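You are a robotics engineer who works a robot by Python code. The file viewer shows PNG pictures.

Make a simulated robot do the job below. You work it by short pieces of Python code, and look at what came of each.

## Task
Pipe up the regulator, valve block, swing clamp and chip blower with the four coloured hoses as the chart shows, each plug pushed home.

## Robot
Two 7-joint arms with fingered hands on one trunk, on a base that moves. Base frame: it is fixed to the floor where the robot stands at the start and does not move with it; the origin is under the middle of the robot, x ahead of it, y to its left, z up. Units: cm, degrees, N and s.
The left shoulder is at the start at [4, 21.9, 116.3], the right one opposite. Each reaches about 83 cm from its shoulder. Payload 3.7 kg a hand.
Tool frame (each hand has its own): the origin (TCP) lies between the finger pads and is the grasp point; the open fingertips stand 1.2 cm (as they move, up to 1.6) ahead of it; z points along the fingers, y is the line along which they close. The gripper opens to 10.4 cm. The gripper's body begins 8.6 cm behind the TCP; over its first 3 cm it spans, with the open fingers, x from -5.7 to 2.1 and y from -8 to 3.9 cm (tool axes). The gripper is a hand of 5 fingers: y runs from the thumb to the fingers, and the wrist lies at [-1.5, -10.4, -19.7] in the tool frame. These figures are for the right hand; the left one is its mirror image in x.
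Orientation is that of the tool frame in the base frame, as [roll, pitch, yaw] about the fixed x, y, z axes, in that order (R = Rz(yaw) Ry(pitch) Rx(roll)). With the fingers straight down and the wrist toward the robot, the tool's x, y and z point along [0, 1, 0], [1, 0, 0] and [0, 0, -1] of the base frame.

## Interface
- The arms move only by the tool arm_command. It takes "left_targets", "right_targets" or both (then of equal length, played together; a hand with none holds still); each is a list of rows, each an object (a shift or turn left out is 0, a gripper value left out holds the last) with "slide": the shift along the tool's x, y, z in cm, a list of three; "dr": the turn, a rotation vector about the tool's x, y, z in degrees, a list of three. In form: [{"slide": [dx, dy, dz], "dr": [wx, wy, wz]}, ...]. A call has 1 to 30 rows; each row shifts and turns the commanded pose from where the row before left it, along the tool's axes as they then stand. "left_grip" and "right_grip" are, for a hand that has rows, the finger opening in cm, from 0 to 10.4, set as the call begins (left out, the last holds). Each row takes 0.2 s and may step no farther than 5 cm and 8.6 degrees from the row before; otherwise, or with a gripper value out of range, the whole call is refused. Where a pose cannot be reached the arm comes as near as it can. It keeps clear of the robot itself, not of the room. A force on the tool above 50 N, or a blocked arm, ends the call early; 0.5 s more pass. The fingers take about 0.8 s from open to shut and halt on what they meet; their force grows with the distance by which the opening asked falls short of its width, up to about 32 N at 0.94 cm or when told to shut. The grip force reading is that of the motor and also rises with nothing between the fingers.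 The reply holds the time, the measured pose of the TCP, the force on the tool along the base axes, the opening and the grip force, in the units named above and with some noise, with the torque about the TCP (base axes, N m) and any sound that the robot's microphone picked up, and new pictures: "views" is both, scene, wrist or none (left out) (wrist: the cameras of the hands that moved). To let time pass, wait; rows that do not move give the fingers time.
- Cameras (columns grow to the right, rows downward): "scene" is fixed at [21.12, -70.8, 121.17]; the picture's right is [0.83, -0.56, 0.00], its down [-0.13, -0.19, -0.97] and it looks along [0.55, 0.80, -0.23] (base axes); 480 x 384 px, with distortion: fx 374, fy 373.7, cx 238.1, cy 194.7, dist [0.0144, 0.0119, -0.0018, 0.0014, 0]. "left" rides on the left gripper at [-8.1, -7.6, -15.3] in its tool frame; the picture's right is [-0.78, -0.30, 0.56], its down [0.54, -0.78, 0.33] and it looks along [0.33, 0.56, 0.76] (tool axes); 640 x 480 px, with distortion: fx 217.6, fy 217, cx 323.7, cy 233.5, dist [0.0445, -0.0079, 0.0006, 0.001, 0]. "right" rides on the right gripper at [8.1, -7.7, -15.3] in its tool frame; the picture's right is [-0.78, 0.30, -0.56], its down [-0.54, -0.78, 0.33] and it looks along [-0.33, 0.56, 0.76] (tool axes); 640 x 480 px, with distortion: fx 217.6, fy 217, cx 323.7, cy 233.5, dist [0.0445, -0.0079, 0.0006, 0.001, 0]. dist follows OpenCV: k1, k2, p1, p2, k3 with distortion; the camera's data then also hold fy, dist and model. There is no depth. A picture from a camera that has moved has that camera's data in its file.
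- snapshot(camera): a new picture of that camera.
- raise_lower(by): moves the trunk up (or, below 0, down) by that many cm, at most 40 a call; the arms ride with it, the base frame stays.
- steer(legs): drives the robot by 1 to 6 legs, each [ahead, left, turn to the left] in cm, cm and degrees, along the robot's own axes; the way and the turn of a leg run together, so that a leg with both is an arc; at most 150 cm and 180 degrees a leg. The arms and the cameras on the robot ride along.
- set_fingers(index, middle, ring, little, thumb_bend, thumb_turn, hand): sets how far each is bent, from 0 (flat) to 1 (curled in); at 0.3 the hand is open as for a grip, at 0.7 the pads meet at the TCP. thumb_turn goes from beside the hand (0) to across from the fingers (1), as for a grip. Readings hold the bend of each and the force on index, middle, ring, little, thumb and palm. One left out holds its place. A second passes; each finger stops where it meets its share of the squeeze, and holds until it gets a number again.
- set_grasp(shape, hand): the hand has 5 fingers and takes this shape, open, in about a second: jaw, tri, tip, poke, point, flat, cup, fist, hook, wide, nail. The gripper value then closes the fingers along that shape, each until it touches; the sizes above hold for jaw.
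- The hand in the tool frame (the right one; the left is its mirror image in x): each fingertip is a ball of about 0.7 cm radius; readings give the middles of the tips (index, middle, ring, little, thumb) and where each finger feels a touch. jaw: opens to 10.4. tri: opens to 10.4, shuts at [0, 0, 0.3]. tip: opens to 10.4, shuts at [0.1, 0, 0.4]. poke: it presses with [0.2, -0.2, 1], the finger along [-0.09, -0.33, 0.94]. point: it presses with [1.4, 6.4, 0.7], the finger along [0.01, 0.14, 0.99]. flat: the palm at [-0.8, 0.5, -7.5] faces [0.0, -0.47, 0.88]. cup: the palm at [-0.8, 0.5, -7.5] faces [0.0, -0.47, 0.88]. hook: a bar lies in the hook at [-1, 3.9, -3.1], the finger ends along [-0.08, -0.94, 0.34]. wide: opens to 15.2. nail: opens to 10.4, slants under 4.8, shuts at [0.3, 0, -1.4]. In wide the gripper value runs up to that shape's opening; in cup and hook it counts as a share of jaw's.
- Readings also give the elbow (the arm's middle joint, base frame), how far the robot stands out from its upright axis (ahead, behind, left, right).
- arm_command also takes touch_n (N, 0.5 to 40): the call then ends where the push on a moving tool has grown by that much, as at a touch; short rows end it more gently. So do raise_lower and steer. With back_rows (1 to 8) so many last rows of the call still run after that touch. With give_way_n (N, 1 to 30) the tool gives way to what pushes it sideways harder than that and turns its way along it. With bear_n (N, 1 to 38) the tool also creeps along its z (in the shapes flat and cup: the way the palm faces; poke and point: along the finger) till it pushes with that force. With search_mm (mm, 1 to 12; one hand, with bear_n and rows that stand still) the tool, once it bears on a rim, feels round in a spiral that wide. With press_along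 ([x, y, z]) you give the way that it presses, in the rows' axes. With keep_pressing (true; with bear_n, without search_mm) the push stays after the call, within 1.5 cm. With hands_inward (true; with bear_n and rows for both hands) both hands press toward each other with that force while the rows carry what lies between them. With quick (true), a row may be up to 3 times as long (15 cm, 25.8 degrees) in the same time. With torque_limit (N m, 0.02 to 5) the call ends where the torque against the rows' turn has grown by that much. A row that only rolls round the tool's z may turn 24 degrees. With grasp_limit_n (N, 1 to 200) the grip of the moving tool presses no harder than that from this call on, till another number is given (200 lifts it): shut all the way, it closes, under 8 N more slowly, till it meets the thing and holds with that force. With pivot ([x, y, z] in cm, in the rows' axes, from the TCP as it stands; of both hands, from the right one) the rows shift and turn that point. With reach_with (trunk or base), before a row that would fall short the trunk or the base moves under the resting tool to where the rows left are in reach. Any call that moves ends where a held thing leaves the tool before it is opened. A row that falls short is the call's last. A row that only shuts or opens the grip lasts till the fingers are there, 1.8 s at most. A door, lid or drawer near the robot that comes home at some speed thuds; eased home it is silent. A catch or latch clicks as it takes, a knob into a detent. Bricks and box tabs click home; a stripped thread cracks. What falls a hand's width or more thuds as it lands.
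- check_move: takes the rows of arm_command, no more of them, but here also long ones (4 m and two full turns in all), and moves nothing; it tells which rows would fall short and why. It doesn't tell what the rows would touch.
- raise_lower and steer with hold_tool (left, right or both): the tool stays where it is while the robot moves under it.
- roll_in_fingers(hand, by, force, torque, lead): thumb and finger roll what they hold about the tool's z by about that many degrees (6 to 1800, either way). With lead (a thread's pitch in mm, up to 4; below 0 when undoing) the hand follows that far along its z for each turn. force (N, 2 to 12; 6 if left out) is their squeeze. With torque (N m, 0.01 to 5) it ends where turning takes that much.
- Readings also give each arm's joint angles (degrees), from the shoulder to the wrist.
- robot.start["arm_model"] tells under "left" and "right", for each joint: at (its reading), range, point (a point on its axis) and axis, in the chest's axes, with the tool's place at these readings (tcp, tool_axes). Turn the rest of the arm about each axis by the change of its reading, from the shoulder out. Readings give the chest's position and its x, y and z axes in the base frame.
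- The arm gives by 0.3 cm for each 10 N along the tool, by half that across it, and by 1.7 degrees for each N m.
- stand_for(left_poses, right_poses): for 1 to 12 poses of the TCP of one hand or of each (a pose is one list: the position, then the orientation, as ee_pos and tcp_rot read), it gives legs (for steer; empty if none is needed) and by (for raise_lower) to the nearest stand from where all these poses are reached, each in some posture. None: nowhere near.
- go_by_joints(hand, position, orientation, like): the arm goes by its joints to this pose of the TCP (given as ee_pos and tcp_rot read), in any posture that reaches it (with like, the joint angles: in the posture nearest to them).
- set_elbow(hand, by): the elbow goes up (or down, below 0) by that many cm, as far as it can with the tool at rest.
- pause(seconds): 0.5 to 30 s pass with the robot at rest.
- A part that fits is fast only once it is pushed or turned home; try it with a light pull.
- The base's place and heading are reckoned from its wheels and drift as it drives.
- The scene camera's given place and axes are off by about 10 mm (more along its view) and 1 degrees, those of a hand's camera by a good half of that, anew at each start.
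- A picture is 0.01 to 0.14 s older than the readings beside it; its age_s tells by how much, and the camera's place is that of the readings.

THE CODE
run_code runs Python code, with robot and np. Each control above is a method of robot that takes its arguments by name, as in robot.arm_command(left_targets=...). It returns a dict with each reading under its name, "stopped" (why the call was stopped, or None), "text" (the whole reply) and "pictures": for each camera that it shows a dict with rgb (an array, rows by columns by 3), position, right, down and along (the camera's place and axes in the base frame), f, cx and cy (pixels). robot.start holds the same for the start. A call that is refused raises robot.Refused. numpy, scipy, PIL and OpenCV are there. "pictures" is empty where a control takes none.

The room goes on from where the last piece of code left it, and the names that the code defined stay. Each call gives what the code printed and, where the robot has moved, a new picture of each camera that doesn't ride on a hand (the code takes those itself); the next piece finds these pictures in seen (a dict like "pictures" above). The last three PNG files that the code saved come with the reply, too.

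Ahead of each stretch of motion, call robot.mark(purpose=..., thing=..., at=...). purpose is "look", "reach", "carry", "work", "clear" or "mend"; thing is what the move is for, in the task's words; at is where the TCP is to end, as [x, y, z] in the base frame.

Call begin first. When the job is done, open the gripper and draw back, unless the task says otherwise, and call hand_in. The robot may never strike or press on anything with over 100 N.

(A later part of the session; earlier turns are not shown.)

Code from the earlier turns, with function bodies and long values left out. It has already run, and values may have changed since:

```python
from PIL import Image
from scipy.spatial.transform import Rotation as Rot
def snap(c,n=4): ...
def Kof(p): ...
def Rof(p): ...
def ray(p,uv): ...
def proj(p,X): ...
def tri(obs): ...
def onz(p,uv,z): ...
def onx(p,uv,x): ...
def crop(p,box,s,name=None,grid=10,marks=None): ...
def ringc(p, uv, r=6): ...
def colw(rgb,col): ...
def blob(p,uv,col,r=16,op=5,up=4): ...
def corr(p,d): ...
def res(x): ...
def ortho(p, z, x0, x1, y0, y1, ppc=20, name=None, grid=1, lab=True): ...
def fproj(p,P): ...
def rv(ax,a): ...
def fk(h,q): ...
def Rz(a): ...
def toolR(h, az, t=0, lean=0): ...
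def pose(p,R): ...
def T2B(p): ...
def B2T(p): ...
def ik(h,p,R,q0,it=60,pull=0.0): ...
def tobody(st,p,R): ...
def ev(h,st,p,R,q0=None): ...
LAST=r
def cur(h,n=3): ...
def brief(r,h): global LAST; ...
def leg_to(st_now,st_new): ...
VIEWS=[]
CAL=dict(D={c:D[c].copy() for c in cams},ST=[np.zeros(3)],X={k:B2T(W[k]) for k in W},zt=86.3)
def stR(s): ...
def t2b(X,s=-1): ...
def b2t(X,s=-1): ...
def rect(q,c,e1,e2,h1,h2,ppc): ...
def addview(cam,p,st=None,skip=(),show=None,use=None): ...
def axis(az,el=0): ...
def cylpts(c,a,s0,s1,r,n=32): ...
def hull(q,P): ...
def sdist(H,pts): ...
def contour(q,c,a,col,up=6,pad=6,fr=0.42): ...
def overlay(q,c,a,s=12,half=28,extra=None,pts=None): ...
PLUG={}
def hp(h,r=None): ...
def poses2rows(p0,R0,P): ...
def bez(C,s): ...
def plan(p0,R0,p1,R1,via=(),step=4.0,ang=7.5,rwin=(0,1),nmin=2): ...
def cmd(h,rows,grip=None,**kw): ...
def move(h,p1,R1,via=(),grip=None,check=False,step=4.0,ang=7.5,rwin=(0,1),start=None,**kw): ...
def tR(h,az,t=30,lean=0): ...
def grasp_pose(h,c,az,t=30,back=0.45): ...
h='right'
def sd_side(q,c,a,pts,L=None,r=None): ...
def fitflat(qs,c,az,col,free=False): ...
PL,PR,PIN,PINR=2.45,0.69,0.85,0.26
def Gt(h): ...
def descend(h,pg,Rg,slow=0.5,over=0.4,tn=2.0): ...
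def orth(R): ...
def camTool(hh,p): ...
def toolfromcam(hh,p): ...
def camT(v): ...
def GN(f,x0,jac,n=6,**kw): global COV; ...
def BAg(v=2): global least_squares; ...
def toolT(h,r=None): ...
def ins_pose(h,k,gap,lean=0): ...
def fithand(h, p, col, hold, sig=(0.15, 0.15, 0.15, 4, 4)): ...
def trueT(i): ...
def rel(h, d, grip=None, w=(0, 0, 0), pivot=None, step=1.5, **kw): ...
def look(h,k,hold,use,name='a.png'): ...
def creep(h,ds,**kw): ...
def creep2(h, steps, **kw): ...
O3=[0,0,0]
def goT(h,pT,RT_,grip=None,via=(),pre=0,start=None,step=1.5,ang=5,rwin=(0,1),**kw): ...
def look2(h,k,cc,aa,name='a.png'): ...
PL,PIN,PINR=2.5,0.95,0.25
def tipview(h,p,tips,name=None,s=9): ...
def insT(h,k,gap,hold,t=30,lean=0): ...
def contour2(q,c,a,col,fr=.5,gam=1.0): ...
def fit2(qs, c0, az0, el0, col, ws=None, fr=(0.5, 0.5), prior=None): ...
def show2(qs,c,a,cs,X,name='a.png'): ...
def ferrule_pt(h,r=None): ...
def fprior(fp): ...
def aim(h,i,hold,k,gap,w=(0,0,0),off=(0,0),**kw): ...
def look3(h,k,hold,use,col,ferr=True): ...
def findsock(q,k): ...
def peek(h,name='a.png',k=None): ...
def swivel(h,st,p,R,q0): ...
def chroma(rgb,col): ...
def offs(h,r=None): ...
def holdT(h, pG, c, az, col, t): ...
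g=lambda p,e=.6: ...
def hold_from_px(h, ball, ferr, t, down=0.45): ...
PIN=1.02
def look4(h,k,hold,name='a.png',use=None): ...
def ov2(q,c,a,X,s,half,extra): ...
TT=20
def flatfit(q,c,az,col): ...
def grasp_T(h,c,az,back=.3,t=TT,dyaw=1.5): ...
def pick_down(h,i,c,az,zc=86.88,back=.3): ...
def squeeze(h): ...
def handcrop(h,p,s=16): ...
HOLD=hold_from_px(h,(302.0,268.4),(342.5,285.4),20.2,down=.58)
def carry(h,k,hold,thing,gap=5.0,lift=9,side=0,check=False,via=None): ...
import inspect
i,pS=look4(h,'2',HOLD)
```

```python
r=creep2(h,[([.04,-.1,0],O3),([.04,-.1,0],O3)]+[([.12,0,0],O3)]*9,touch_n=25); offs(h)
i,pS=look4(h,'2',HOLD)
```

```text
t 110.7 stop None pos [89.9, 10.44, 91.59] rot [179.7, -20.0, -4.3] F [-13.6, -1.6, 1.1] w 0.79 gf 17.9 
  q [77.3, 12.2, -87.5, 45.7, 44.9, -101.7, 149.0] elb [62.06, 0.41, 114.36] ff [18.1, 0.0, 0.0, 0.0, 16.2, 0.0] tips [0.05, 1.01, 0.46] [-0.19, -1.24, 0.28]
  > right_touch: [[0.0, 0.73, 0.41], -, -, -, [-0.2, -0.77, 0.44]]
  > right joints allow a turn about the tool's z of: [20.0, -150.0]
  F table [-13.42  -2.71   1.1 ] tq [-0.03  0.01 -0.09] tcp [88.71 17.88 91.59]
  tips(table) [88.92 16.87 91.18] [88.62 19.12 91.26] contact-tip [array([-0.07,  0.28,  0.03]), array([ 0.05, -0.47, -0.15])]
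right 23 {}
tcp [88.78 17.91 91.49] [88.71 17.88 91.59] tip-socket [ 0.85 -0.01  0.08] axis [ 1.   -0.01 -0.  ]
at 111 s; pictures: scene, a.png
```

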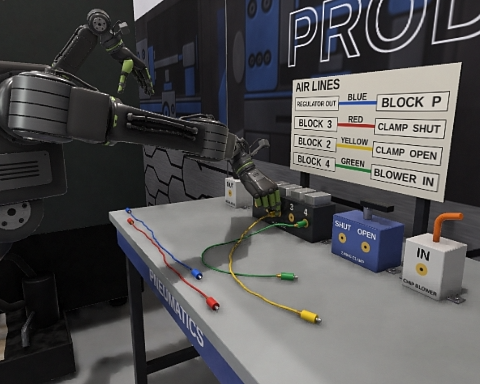

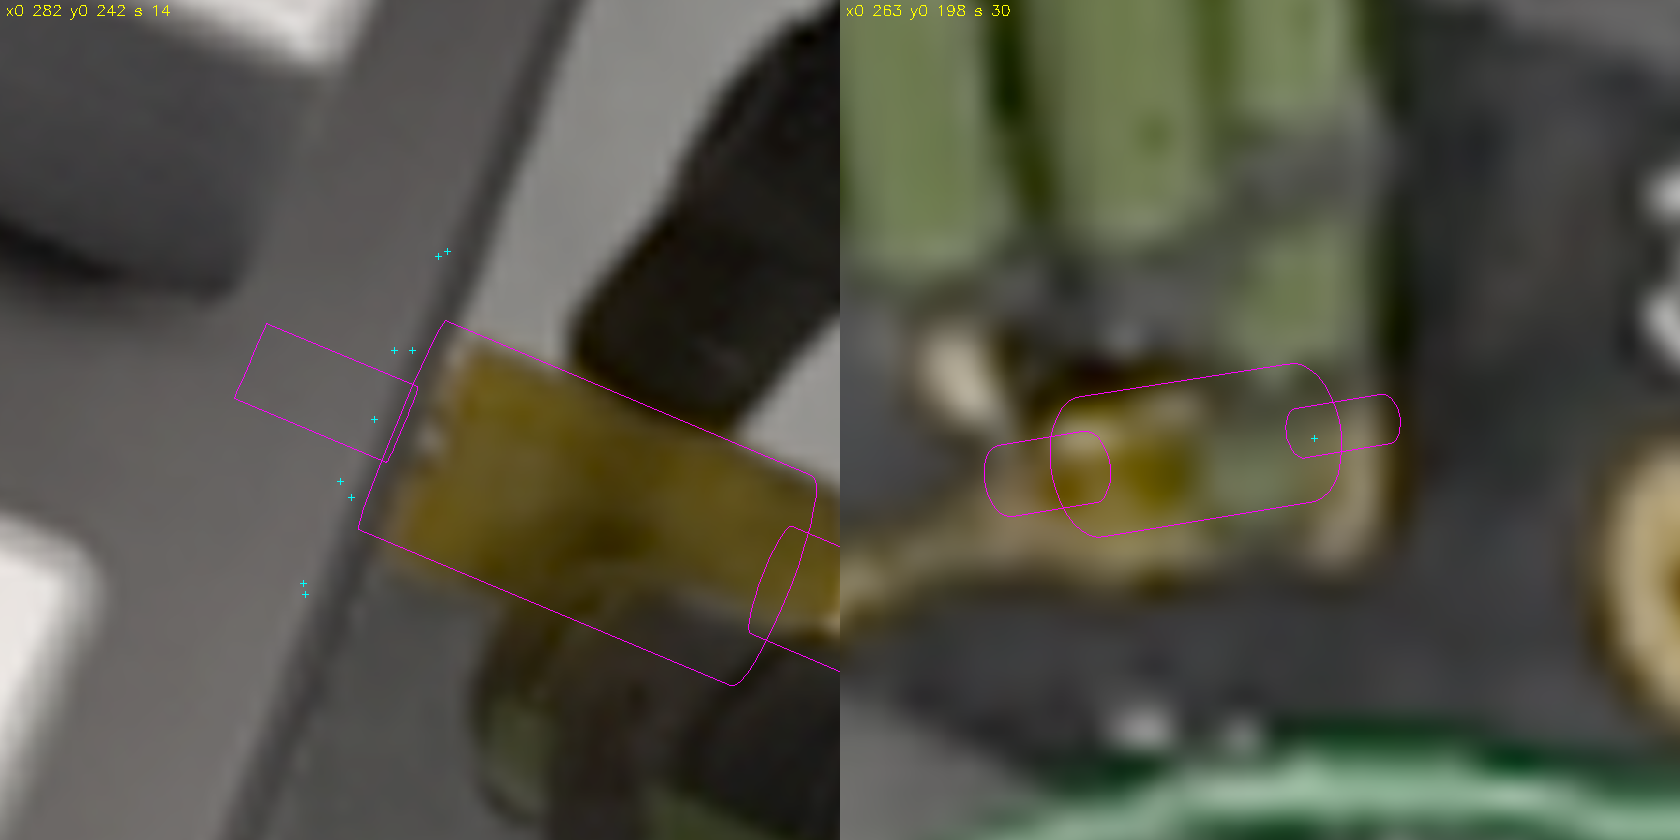

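```python
r=creep2(h,[([.12,0,0],O3)]*3,touch_n=12); offs(h)
i,pS=look4(h,'2',HOLD)
```

```text
t 111.7 stop None pos [90.24, 10.37, 91.58] rot [179.8, -20.0, -4.2] F [-14.5, 0.0, 2.8] w 0.78 gf 18.8 
  q [77.5, 11.5, -87.5, 44.1, 44.8, -101.0, 148.2] elb [61.89, 1.14, 114.08] ff [17.6, 0.0, 0.0, 0.1, 17.1, 0.0] tips [0.05, 1.01, 0.46] [-0.11, -1.08, 0.28]
  > right_touch: [[-0.02, 0.8, 0.47], -, -, -, [-0.12, -0.58, 0.42]]
  > right joints allow a turn about the tool's z of: [20.0, -150.0]
  > heard: snap
  F table [-14.45  -1.19   2.8 ] tq [-0.02  0.08 -0.03] tcp [89.06 17.84 91.58]
  tips(table) [89.27 16.83 91.17] [89.04 18.92 91.28] contact-tip [array([-0.06,  0.21, -0.03]), array([ 0.04, -0.5 , -0.13])]
right 24 {}
tcp [89.2  17.99 91.43] [89.06 17.84 91.58] tip-socket [1.27 0.07 0.01] axis [ 1. -0. -0.]
at 112 s; pictures: scene, a.png
```

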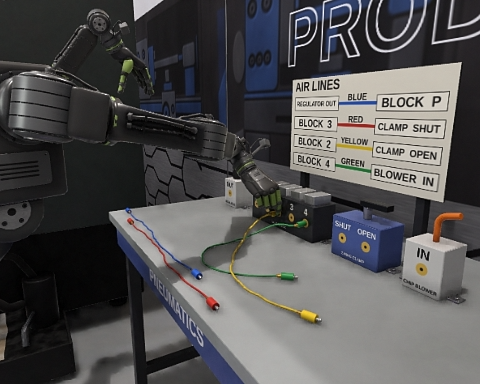

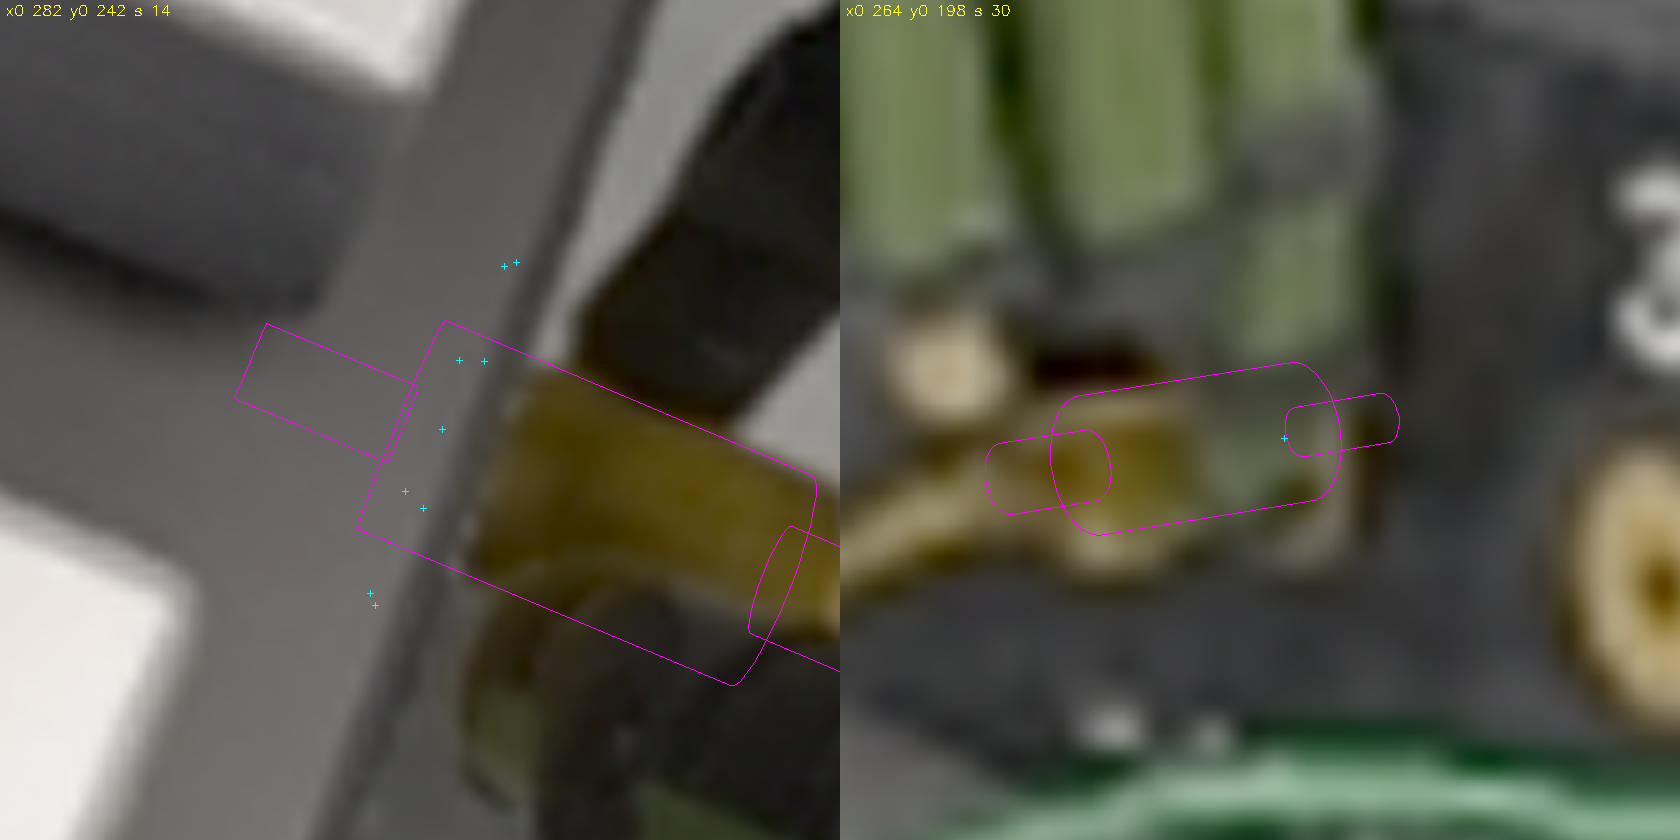

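```python
robot.mark(purpose='work',thing='light pull on the yellow plug in block 2',at=[float(v) for v in t2b(toolT(h)[0]-[.7,0,0])])
r=creep2(h,[([-.25,0,0],O3)]*3+[([-.13,0,0],O3)]*3); offs(h)
i,pS=look4(h,'2',HOLD)
```

```text
t 113.3 stop None pos [89.92, 10.38, 91.45] rot [179.9, -20.6, -3.8] F [5.0, 0.6, 1.3] w 0.75 gf 17.8 
  q [77.1, 13.7, -87.2, 49.2, 44.3, -102.6, 150.6] elb [62.24, -0.1, 114.43] ff [16.0, 0.0, 0.0, 0.0, 16.9, 0.0] tips [0.12, 1.0, 0.43] [0.39, -1.19, 0.27]
  > right_touch: [[0.07, 0.61, 0.45], -, -, -, [0.18, -0.78, 0.52]]
  > right joints allow a turn about the tool's z of: [30.0, -150.0]
  F table [4.93 1.01 1.3 ] tq [-0.    0.03  0.11] tcp [88.74 17.82 91.45]
  tips(table) [89.02 16.83 91.09] [89.18 19.02 91.33] contact-tip [array([-0.05,  0.39, -0.04]), array([-0.1 , -0.41, -0.31])]
right 25 {}
tcp [88.69 17.89 91.42] [88.74 17.82 91.45] tip-socket [ 0.76 -0.02  0.03] axis [ 1.   -0.    0.01]
at 113 s; pictures: scene, a.png
```

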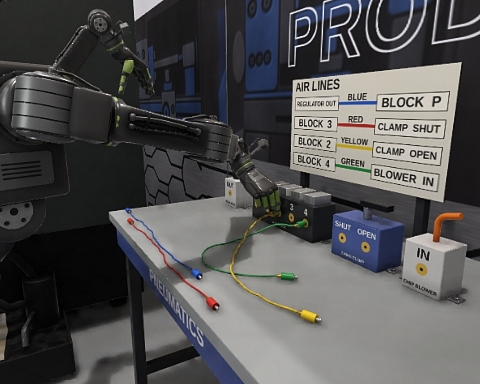

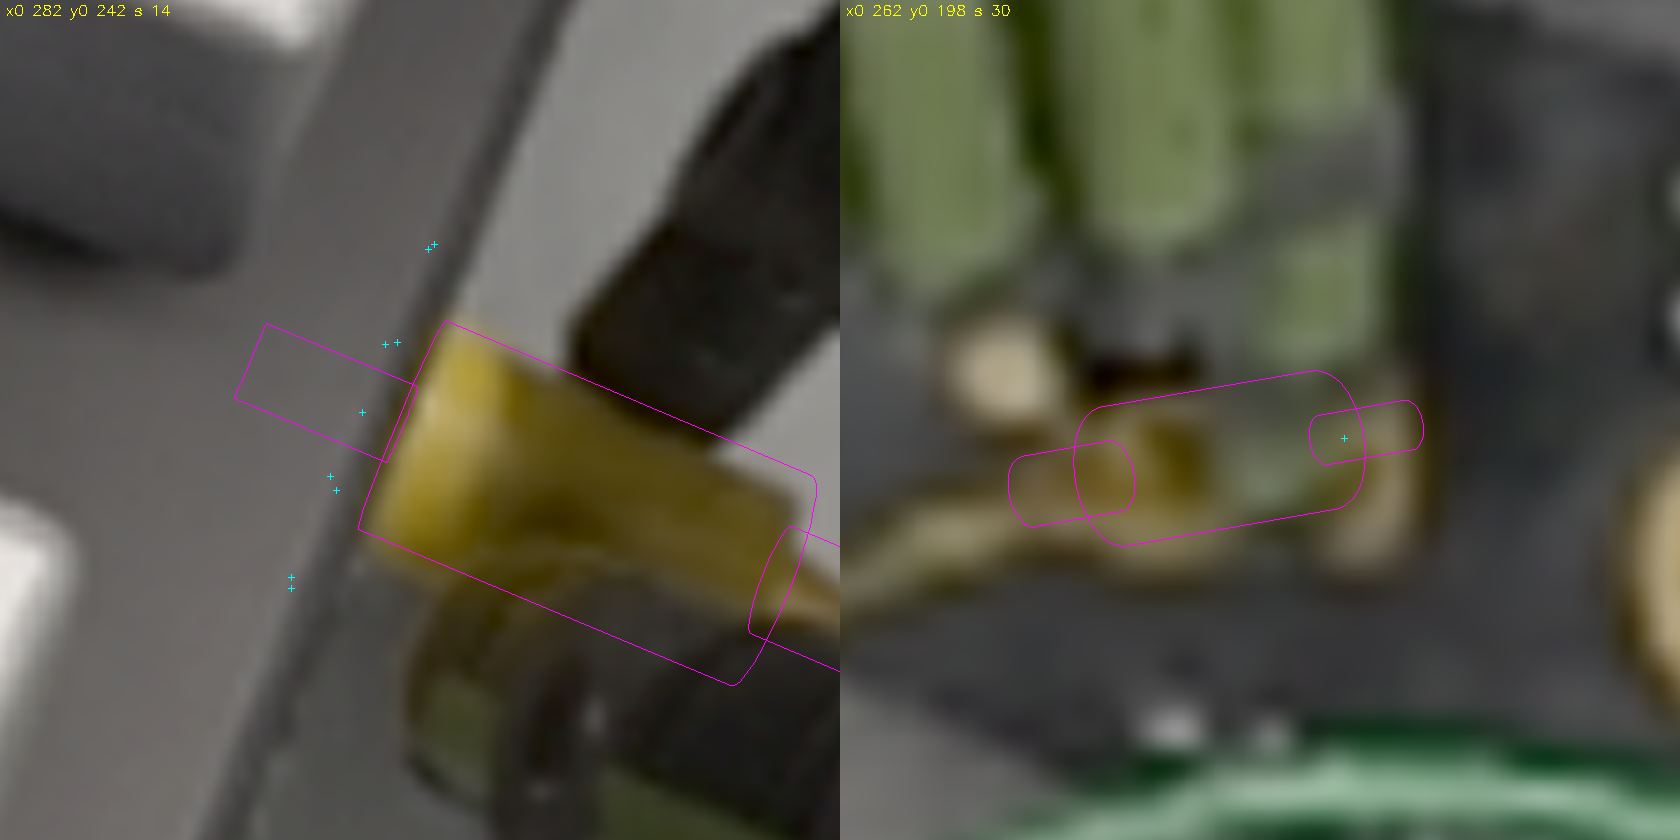

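```python
print(PLUG)
pS=snap('scene',16); qs=camT(dict(cam='scene',p=pS,st=0))
Image.fromarray(crop(g(qs,.8),(100,170,340,340),6)).save('a.png')
```

```text
{'gL': (array([71.29, 53.49, 86.98]), np.float64(89.90066644845531)), 'yL': (array([59.43, 35.82, 87.22]), np.float64(95.55965940527446)), 'rL': (array([53.71, 45.56, 87.22]), np.float64(90.25224900418456)), 'bL': (array([56.19, 57.98, 87.22]), np.float64(89.86163312101127))}
at 113 s; pictures: a.png
```

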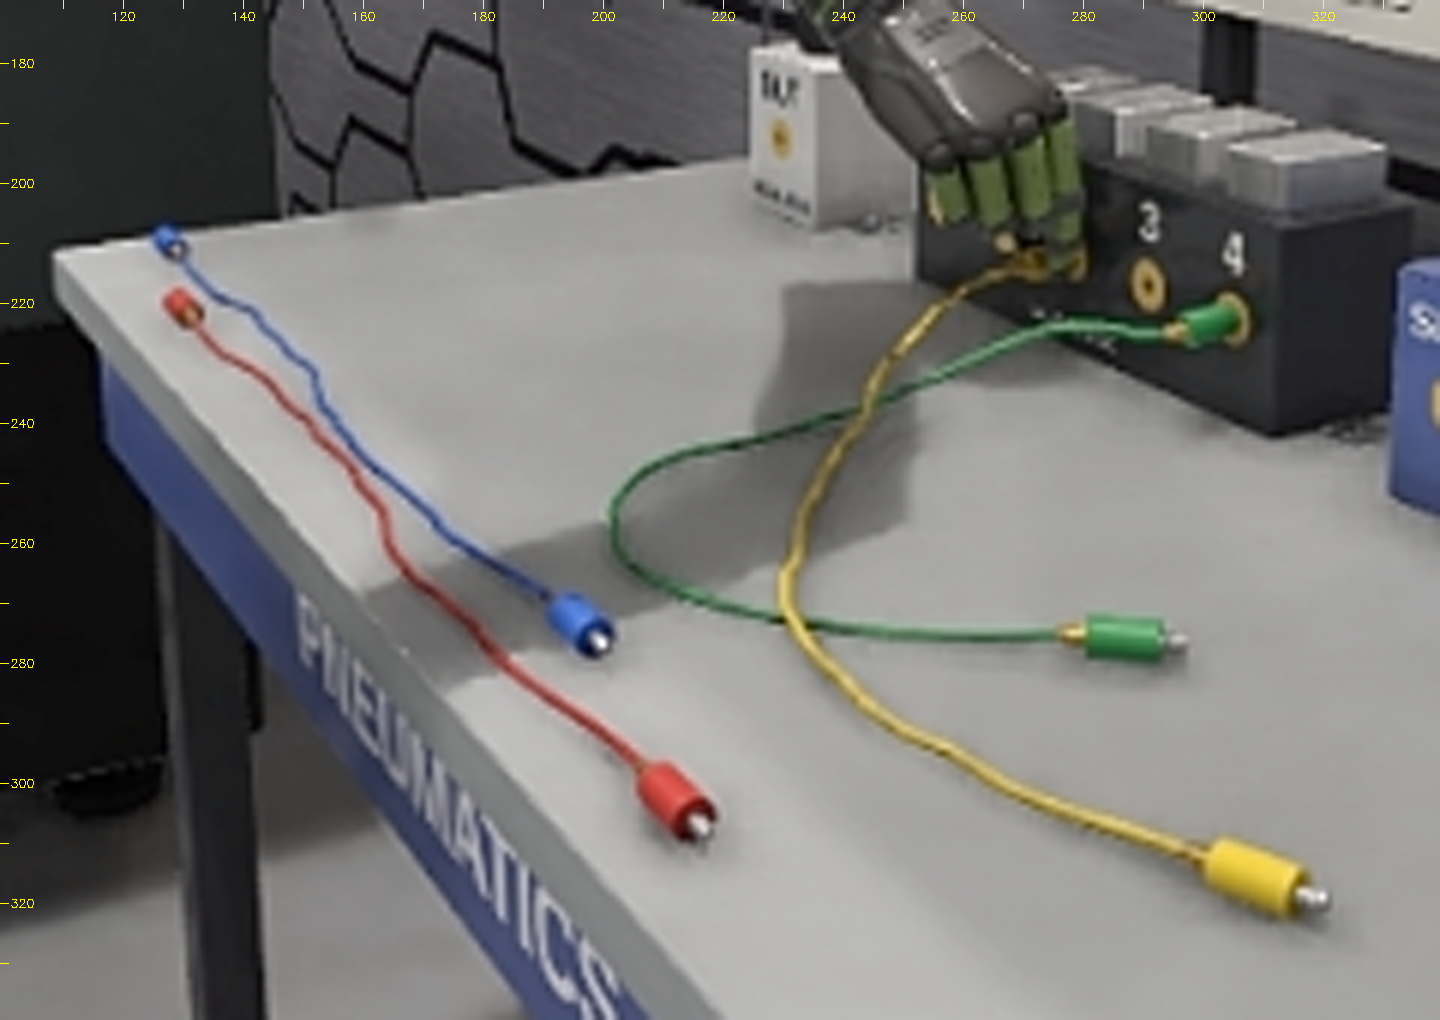

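```python
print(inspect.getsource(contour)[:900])
c,az=np.array([53.7,45.4,CAL['zt']+PR]),90.2
pT,R1=grasp_T(h,c,az); pre=pT+[0,0,3]; p=toolT(h)[0]; p0,R0=hp(h); Rs=stR(-1)[0]
via=[p+[-3,0,11],pre+[2,-2,9]]
rows=poses2rows(p0,R0,plan(p0,R0,t2b(pre),Rs@R1,[t2b(v) for v in via],3.5,7,(.12,.95)))
print(len(rows),pre,robot.check_move(right_targets=rows)['text'])
```

```text
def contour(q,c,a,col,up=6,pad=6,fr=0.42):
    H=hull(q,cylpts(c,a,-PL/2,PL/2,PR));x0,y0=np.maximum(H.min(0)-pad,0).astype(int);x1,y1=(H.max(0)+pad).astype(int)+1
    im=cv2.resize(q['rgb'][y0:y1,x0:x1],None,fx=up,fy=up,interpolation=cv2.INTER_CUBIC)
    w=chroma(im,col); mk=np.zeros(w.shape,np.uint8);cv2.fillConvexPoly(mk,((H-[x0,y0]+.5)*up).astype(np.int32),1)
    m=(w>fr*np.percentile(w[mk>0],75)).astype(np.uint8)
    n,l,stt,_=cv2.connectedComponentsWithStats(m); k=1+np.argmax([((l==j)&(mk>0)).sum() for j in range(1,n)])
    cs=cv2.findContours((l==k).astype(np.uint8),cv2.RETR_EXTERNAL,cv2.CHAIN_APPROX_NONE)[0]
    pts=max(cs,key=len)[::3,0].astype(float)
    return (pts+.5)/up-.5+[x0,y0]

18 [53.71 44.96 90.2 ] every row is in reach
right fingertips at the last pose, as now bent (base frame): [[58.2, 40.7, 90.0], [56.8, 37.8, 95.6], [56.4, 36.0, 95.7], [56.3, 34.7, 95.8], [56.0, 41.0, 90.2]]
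at 113 s; pictures: scene
```

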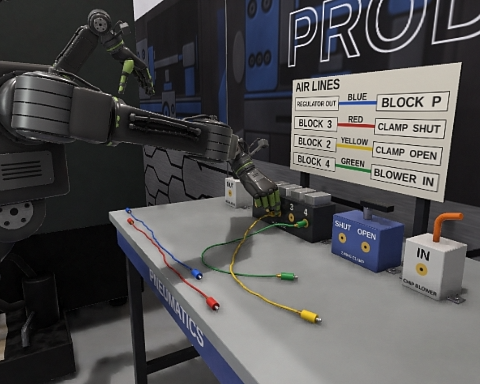

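```python
robot.mark(purpose='clear',thing='yellow hose plug in block 2',at=[float(v) for v in t2b(p+[.2,0,0])])
r=creep2(h,[([.2,0,0],O3)],grip=3.0)
def reach_pre(h,c,az,thing,via,rwin=(.12,.95),up=3,grip=None):
    pT,R1=grasp_T(h,c,az); pre=pT+[0,0,up]; p0,R0=hp(h); Rs=stR(-1)[0]
    rows=poses2rows(p0,R0,plan(p0,R0,t2b(pre),Rs@R1,[t2b(v) for v in via],3.5,7,rwin))
    robot.mark(purpose='reach',thing=thing,at=[float(v) for v in t2b(pT)])
    return cmd(h,rows,grip)
p=toolT(h)[0]
r=reach_pre(h,c,az,'red hose, left plug',[p+[-3,0,11],pre+[2,-2,9]])
pH=snap(h,6); i,im=addview(h,pH); print(trueT(i)[0],toolT(h)[0])
c1,az1,ov=flatfit(camT(VIEWS[i]),c,az,'r'); print(c1,az1)
Image.fromarray(ov).save('a.png'); Image.fromarray(g(pH)['rgb']).save('b.png')
```

```text
t 114.0 stop None pos [89.93, 10.36, 91.43] rot [179.8, -20.4, -4.0] F [-0.6, -0.3, 0.1] w 1.37 gf 0.1 
  q [77.1, 13.1, -87.1, 47.9, 44.4, -102.3, 150.1] elb [61.82, 0.19, 114.16] ff [0.0, 0.1, 0.0, 0.0, 0.0, 0.0] tips [0.07, 1.37, 0.42] [0.09, -1.58, 0.31]
  > right joints allow a turn about the tool's z of: [20.0, -150.0]
  F table [-0.57 -0.35  0.1 ] tq [-0.02  0.02 -0.02] tcp [88.75 17.8  91.43]
t 118.1 stop None pos [57.09, 40.33, 90.42] rot [-179.9, -19.7, 86.8] F [0.6, -0.7, 0.0] w 3.24 gf 0.1 
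  q [76.6, -0.4, -102.8, 105.1, 33.3, -91.6, 135.6] elb [60.3, 7.73, 113.57] ff [0.1, 0.0, 0.0, 0.0, 0.0, 0.0] tips [-0.05, 2.25, 0.36] [0.1, -2.35, 0.3]
  > right joints allow a turn about the tool's z of: [60.0, -290.0]
right 26 {'OUT': 1.2, 'P': 1.24, '1': 1.24, '2': 1.24, '3': 1.24, '4': 1.11}
[53.56 45.15 90.33] [53.56 44.98 90.42]
   L,r [2.46 0.73]
[53.55 45.43 86.69] 87.09868906084355
at 118 s; pictures: scene, a.png, b.png
```

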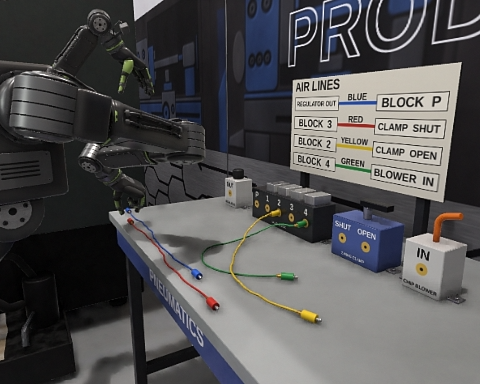

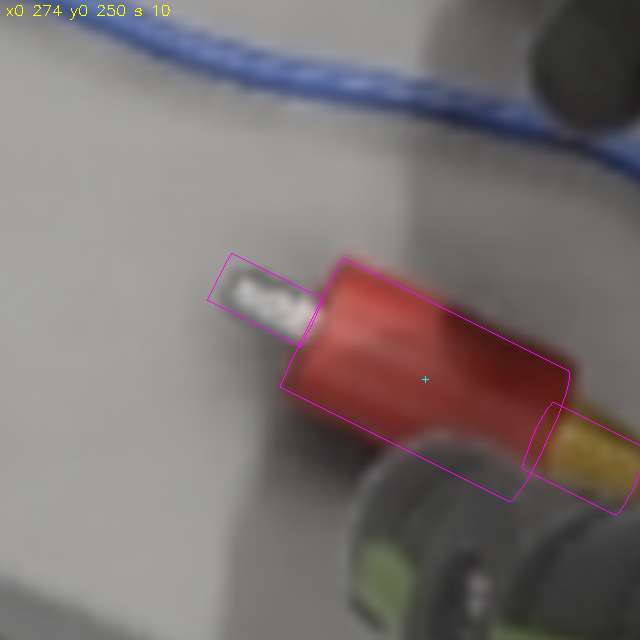

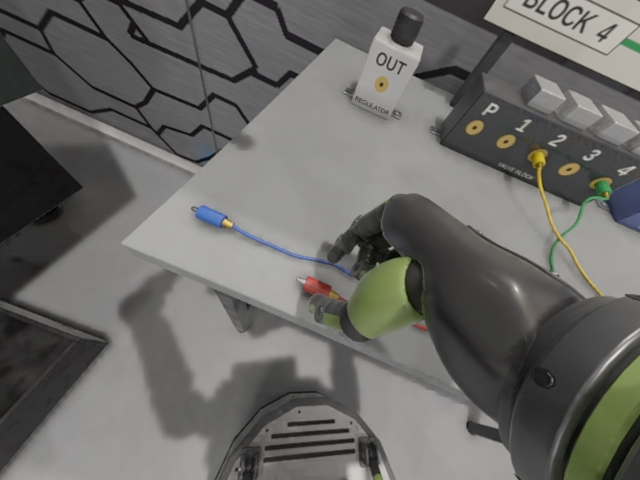

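```python
i,im=addview(h,pH,use=['OUT','P','1','3']); BAg(0); print(trueT(i)[0],toolT(h)[0])
q=camT(VIEWS[i]); c1,az1,ov=flatfit(q,c,az,'r'); print(c1,az1)
def flat_px(q,ball,ferr):
    P=[onz(q,uv,CAL['zt']+PR) for uv in (ball,ferr)]; P=[np.ravel(x) for x in P]; a=P[0]-P[1]; L=np.linalg.norm(a); a/=L
    c=P[0]-a*(PL/2+PIN-PINR); az=np.degrees(np.arctan2(a[1],a[0])); print('  px: L %.2f'%L,c,az); return c,az
Image.fromarray(crop(g(q,.7),(285,262,355,312),16,grid=5)).save('a.png')
```

```text
right 26 {'OUT': 1.2, 'P': 1.24, '1': 1.24, '3': 1.24}
[53.59 45.14 90.32] [53.57 44.99 90.42]
   L,r [2.46 0.73]
[53.59 45.43 86.69] 87.10704576854039
at 118 s; pictures: a.png
```

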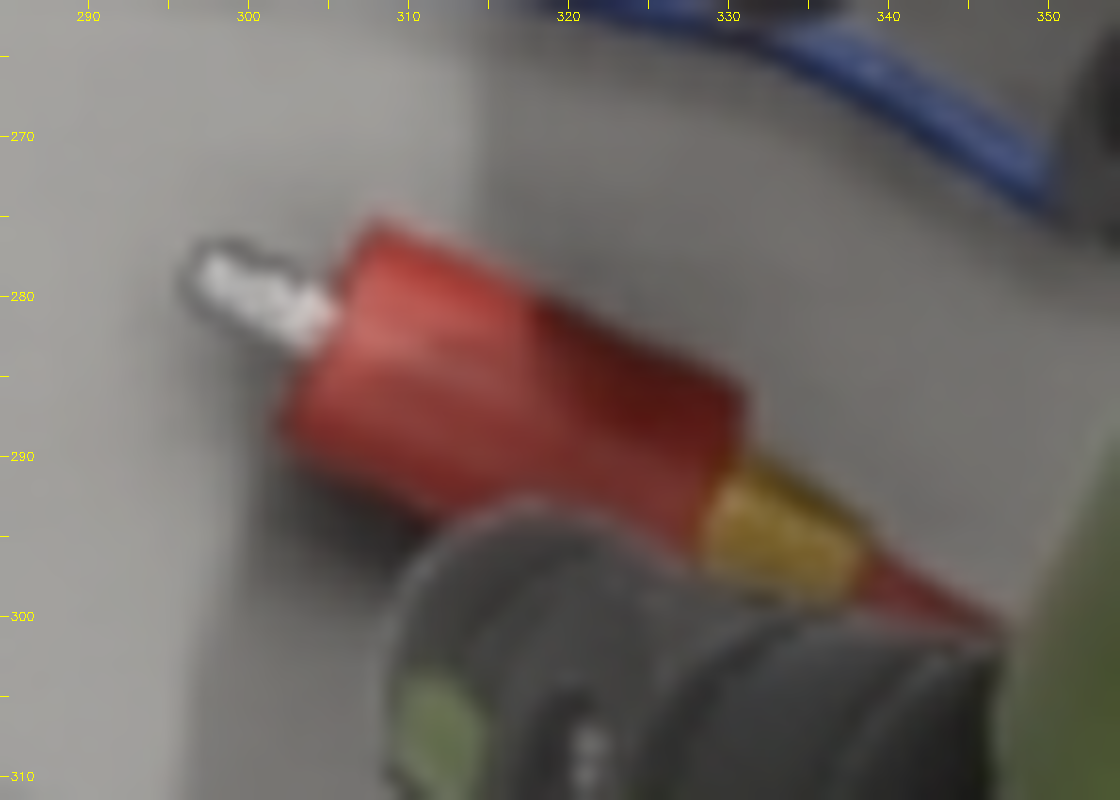

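```python
c2,az2=flat_px(q,(298.4,279.1),(333.8,295.0))
print(c1,az1)
```

```text
px: L 3.84 [53.63 45.33 86.69] 89.49272372388161
[53.59 45.43 86.69] 87.10704576854039
at 118 s; pictures: none, as the robot has not moved
```

```python
print([onz(q,uv,86.2) for uv in [(325,262.5),(338,266),(348,272)]])
c=np.array([53.62,45.38,c1[2]]); az=88.8
r=pick_down(h,i,c,az)
pH=snap(h,6); Image.fromarray(handcrop(h,pH)).save('a.png')
```

```text
[array([56.75, 45.42, 86.2 ]), array([57.  , 43.95, 86.2 ]), array([56.83, 42.7 , 86.2 ])]
t 120.5 stop None pos [57.25, 40.12, 87.26] rot [179.9, -20.4, 85.6] F [-0.4, 0.4, 8.2] w 1.99 gf 0.0 
  q [72.7, -0.5, -105.4, 102.5, 28.8, -90.1, 137.5] elb [59.53, 7.34, 111.23] ff [2.0, 0.0, 0.1, 0.0, 5.7, 0.1] tips [0.03, 1.72, 0.36] [0.11, -1.8, 0.26]
  > right_touch: [[-0.56, 1.78, 1.11], -, -, -, [-0.51, -1.96, 1.06]]
  > right joints allow a turn about the tool's z of: [70.0, -320.0]
  tips(table) [55.47 44.95 86.94] [51.95 44.98 87.05] contact-tip [array([ 0.06, -0.29, -0.91]), array([-0.16, -0.3 , -0.97])]
at 120 s; pictures: scene, a.png
```

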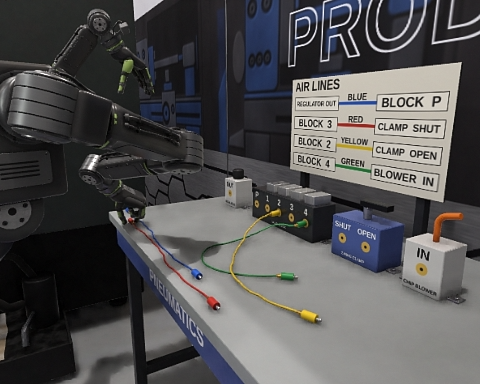

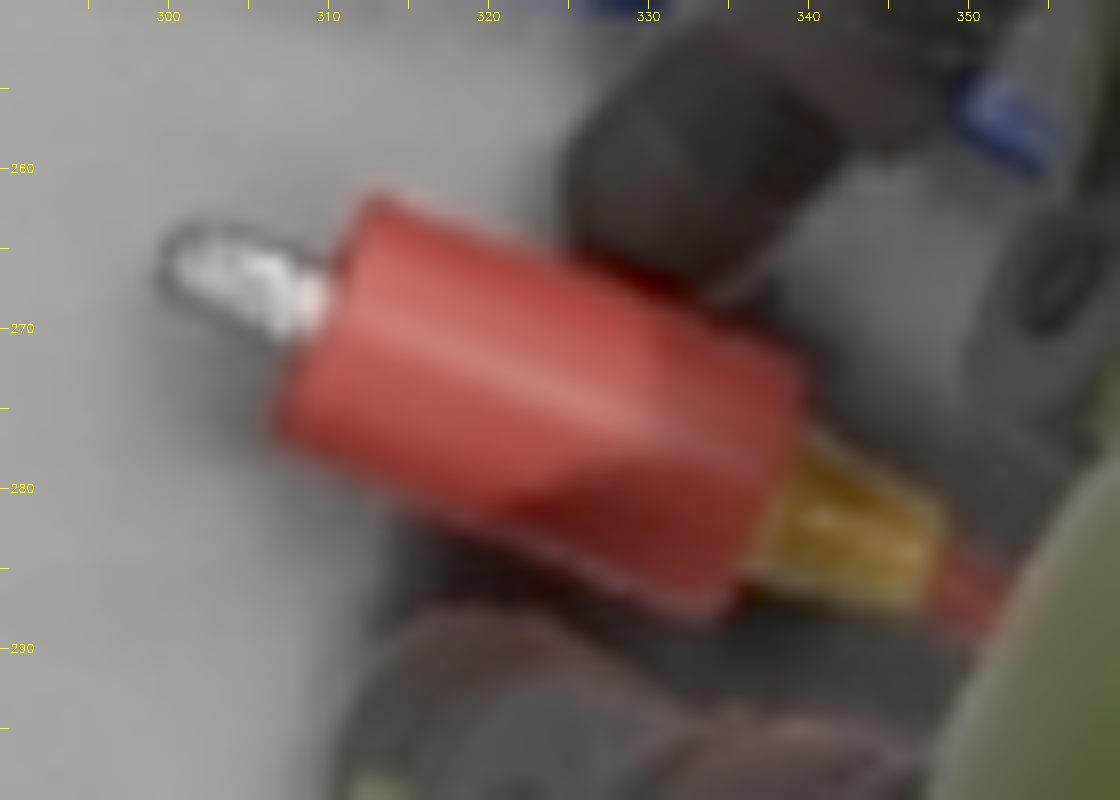

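```python
r=squeeze(h)
pH=snap(h,6); Image.fromarray(handcrop(h,pH)).save('a.png')
```

```text
t 121.2 stop None pos [57.02, 40.25, 87.33] rot [-179.7, -20.4, 85.5] F [-2.6, -1.2, 11.6] w 0.31 gf 12.5 
  q [72.7, -0.6, -105.1, 102.4, 29.1, -90.0, 137.3] elb [59.53, 7.34, 111.23] ff [2.0, 0.1, 0.0, 0.0, 12.6, 0.0] tips [0.07, 1.07, 0.51] [0.02, -1.6, 0.41]
  > left_mean force: [0.41, 0.01, -0.04]
  > right_mean force: [-2.24, -1.5, 9.97]
  > right_touch: [[0.05, 0.54, 0.61], -, -, -, [-0.55, -1.66, 1.09]]
  > right joints allow a turn about the tool's z of: [70.0, -320.0]
  tips(table) [54.57 45.15 86.87] [51.9  45.05 86.96] contact-tip [array([-0.53,  0.01, -0.1 ]), array([-0.06, -0.3 , -0.84])]
at 121 s; pictures: scene, a.png
```

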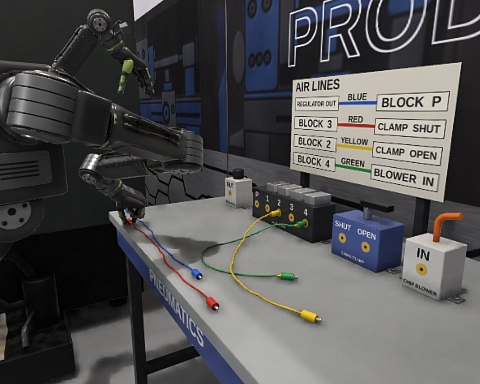

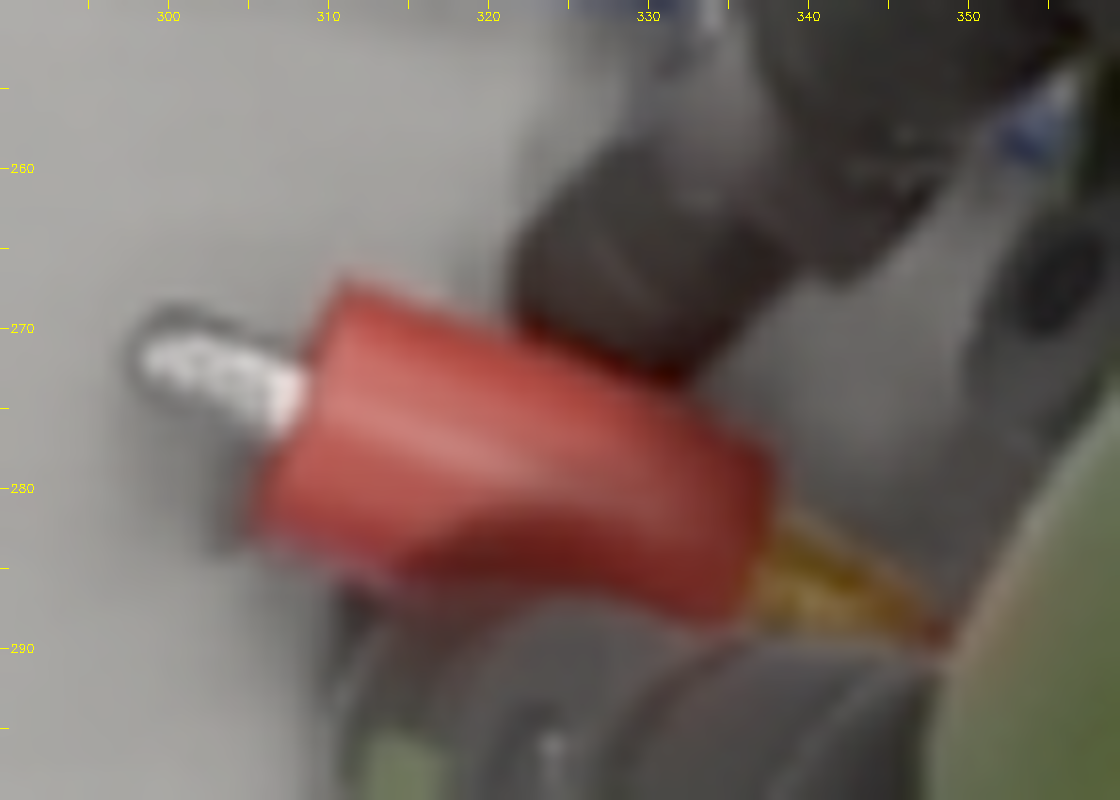

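```python
r=creep2(h,[([0,0,.08],O3),([0,0,.08],O3),(O3,O3),(O3,O3)]); offs(h)
pH=snap(h,6); Image.fromarray(handcrop(h,pH)).save('a.png')
```

```text
t 122.3 stop None pos [57.19, 40.35, 87.27] rot [-179.8, -20.3, 85.5] F [-0.6, -0.1, 4.4] w 0.73 gf 18.3 
  q [73.6, -0.8, -105.8, 102.4, 29.9, -89.6, 138.0] elb [59.74, 7.59, 111.51] ff [17.1, 0.1, 0.1, 0.1, 20.9, 0.1] tips [0.12, 0.8, 0.29] [0.1, -1.51, 0.22]
  > left_mean force: [0.19, -0.17, -0.25]
  > right_mean force: [-2.07, 0.71, 5.31]
  > right_touch: [[0.18, 0.51, 0.54], -, -, -, [-0.06, -1.08, 0.52]]
  > right joints allow a turn about the tool's z of: [70.0, -320.0]
  F table [-0.59 -0.15  4.4 ] tq [ 0.01  0.06 -0.02] tcp [53.67 45.02 87.27]
  tips(table) [54.47 45.23 87.04] [52.16 45.18 87.1 ] contact-tip [array([-0.29,  0.14, -0.21]), array([ 0.43, -0.04, -0.34])]
at 122 s; pictures: scene, a.png
```

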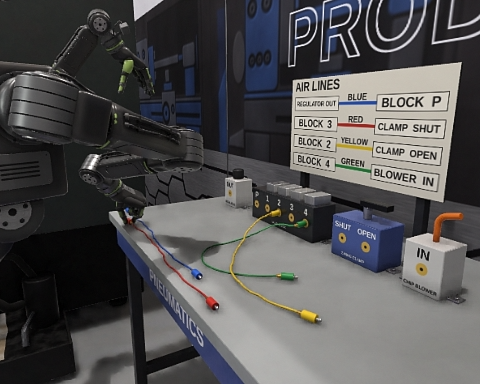

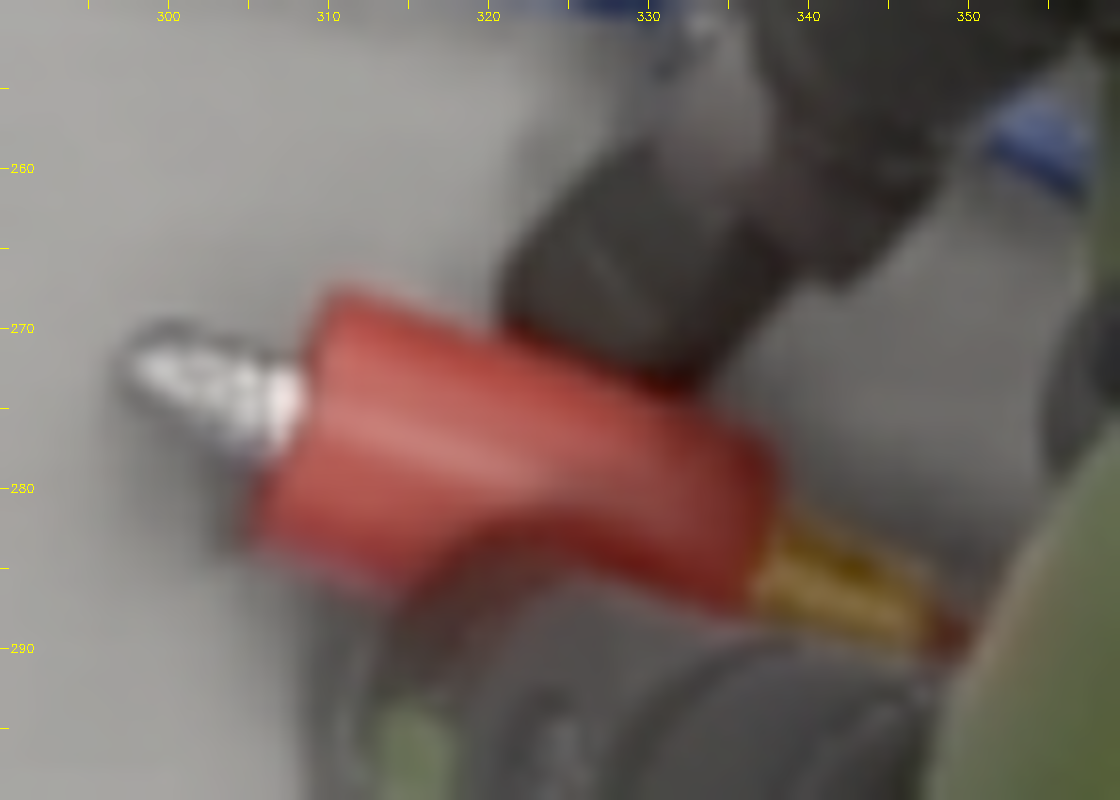

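```python
HOLD=hold_from_px(h,(300.2,272.6),(342,286.5),TT,down=.58); print(HOLD, toolT(h)[1]@HOLD['a'])
p=toolT(h)[0]; pT,RT_=insT(h,'3',5,HOLD,t=TT); print(pT,Rot.from_matrix(RT_).as_euler('xyz',degrees=True))
via=[p+[3,0,11],pT+[-6,16,8]]
carry(h,'3',HOLD,'red hose plug to block 3',via=via,check=True)
```

```text
ball-ferrule 3.84
{'c': array([ 0.11, -0.28,  0.66]), 'a': array([ 0.94, -0.07,  0.34])} [-0.08  1.    0.01]
[82.9  11.68 91.41] [180.   -20.    -4.08]
20 every row is in reach
right fingertips at the last pose, as now bent (base frame): [[83.8, 3.8, 91.2], [81.0, 5.5, 96.6], [79.3, 6.0, 96.7], [78.1, 6.1, 96.8], [84.2, 6.1, 91.3]]
at 122 s; pictures: scene
```

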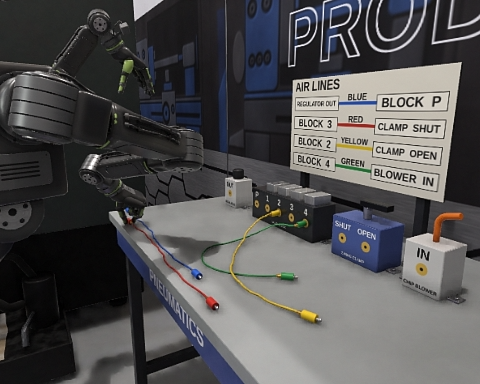

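```python
r=carry(h,'3',HOLD,'red hose plug to block 3',via=via)
i,pS=look4(h,'3',HOLD,use=['P','1','3','SHUT','OPEN'])
Image.fromarray(handcrop(h,VIEWS[i]['p'])).save('b.png')
```

```text
t 126.8 stop None pos [83.88, 4.38, 91.66] rot [179.9, -20.1, -8.3] F [-0.1, 0.0, 0.1] w 0.79 gf 7.7 
  q [76.0, 29.5, -88.9, 75.7, 49.9, -110.9, 164.0] elb [61.71, -8.66, 114.4] ff [7.7, 0.0, 0.0, 0.1, 7.8, 0.0] tips [0.11, 1.02, 0.41] [0.06, -1.47, 0.34]
  > right_touch: [[0.09, 0.52, 0.45], -, -, -, [0.09, -0.96, 0.41]]
  > right joints allow a turn about the tool's z of: [10.0, -150.0]
  tips(table) [83.39 10.32 91.31] [83.48 12.81 91.36] contact-tip [array([ 0.03,  0.5 , -0.05]), array([ 0.02, -0.51, -0.05])]
right 27 {'3': 1.25, 'SHUT': 1.41}
tcp [83.23 11.47 91.55] [83.21 11.35 91.66] tip-socket [-4.67 -0.19  0.16] axis [1.   0.   0.01]
at 127 s; pictures: scene, a.png, b.png
```

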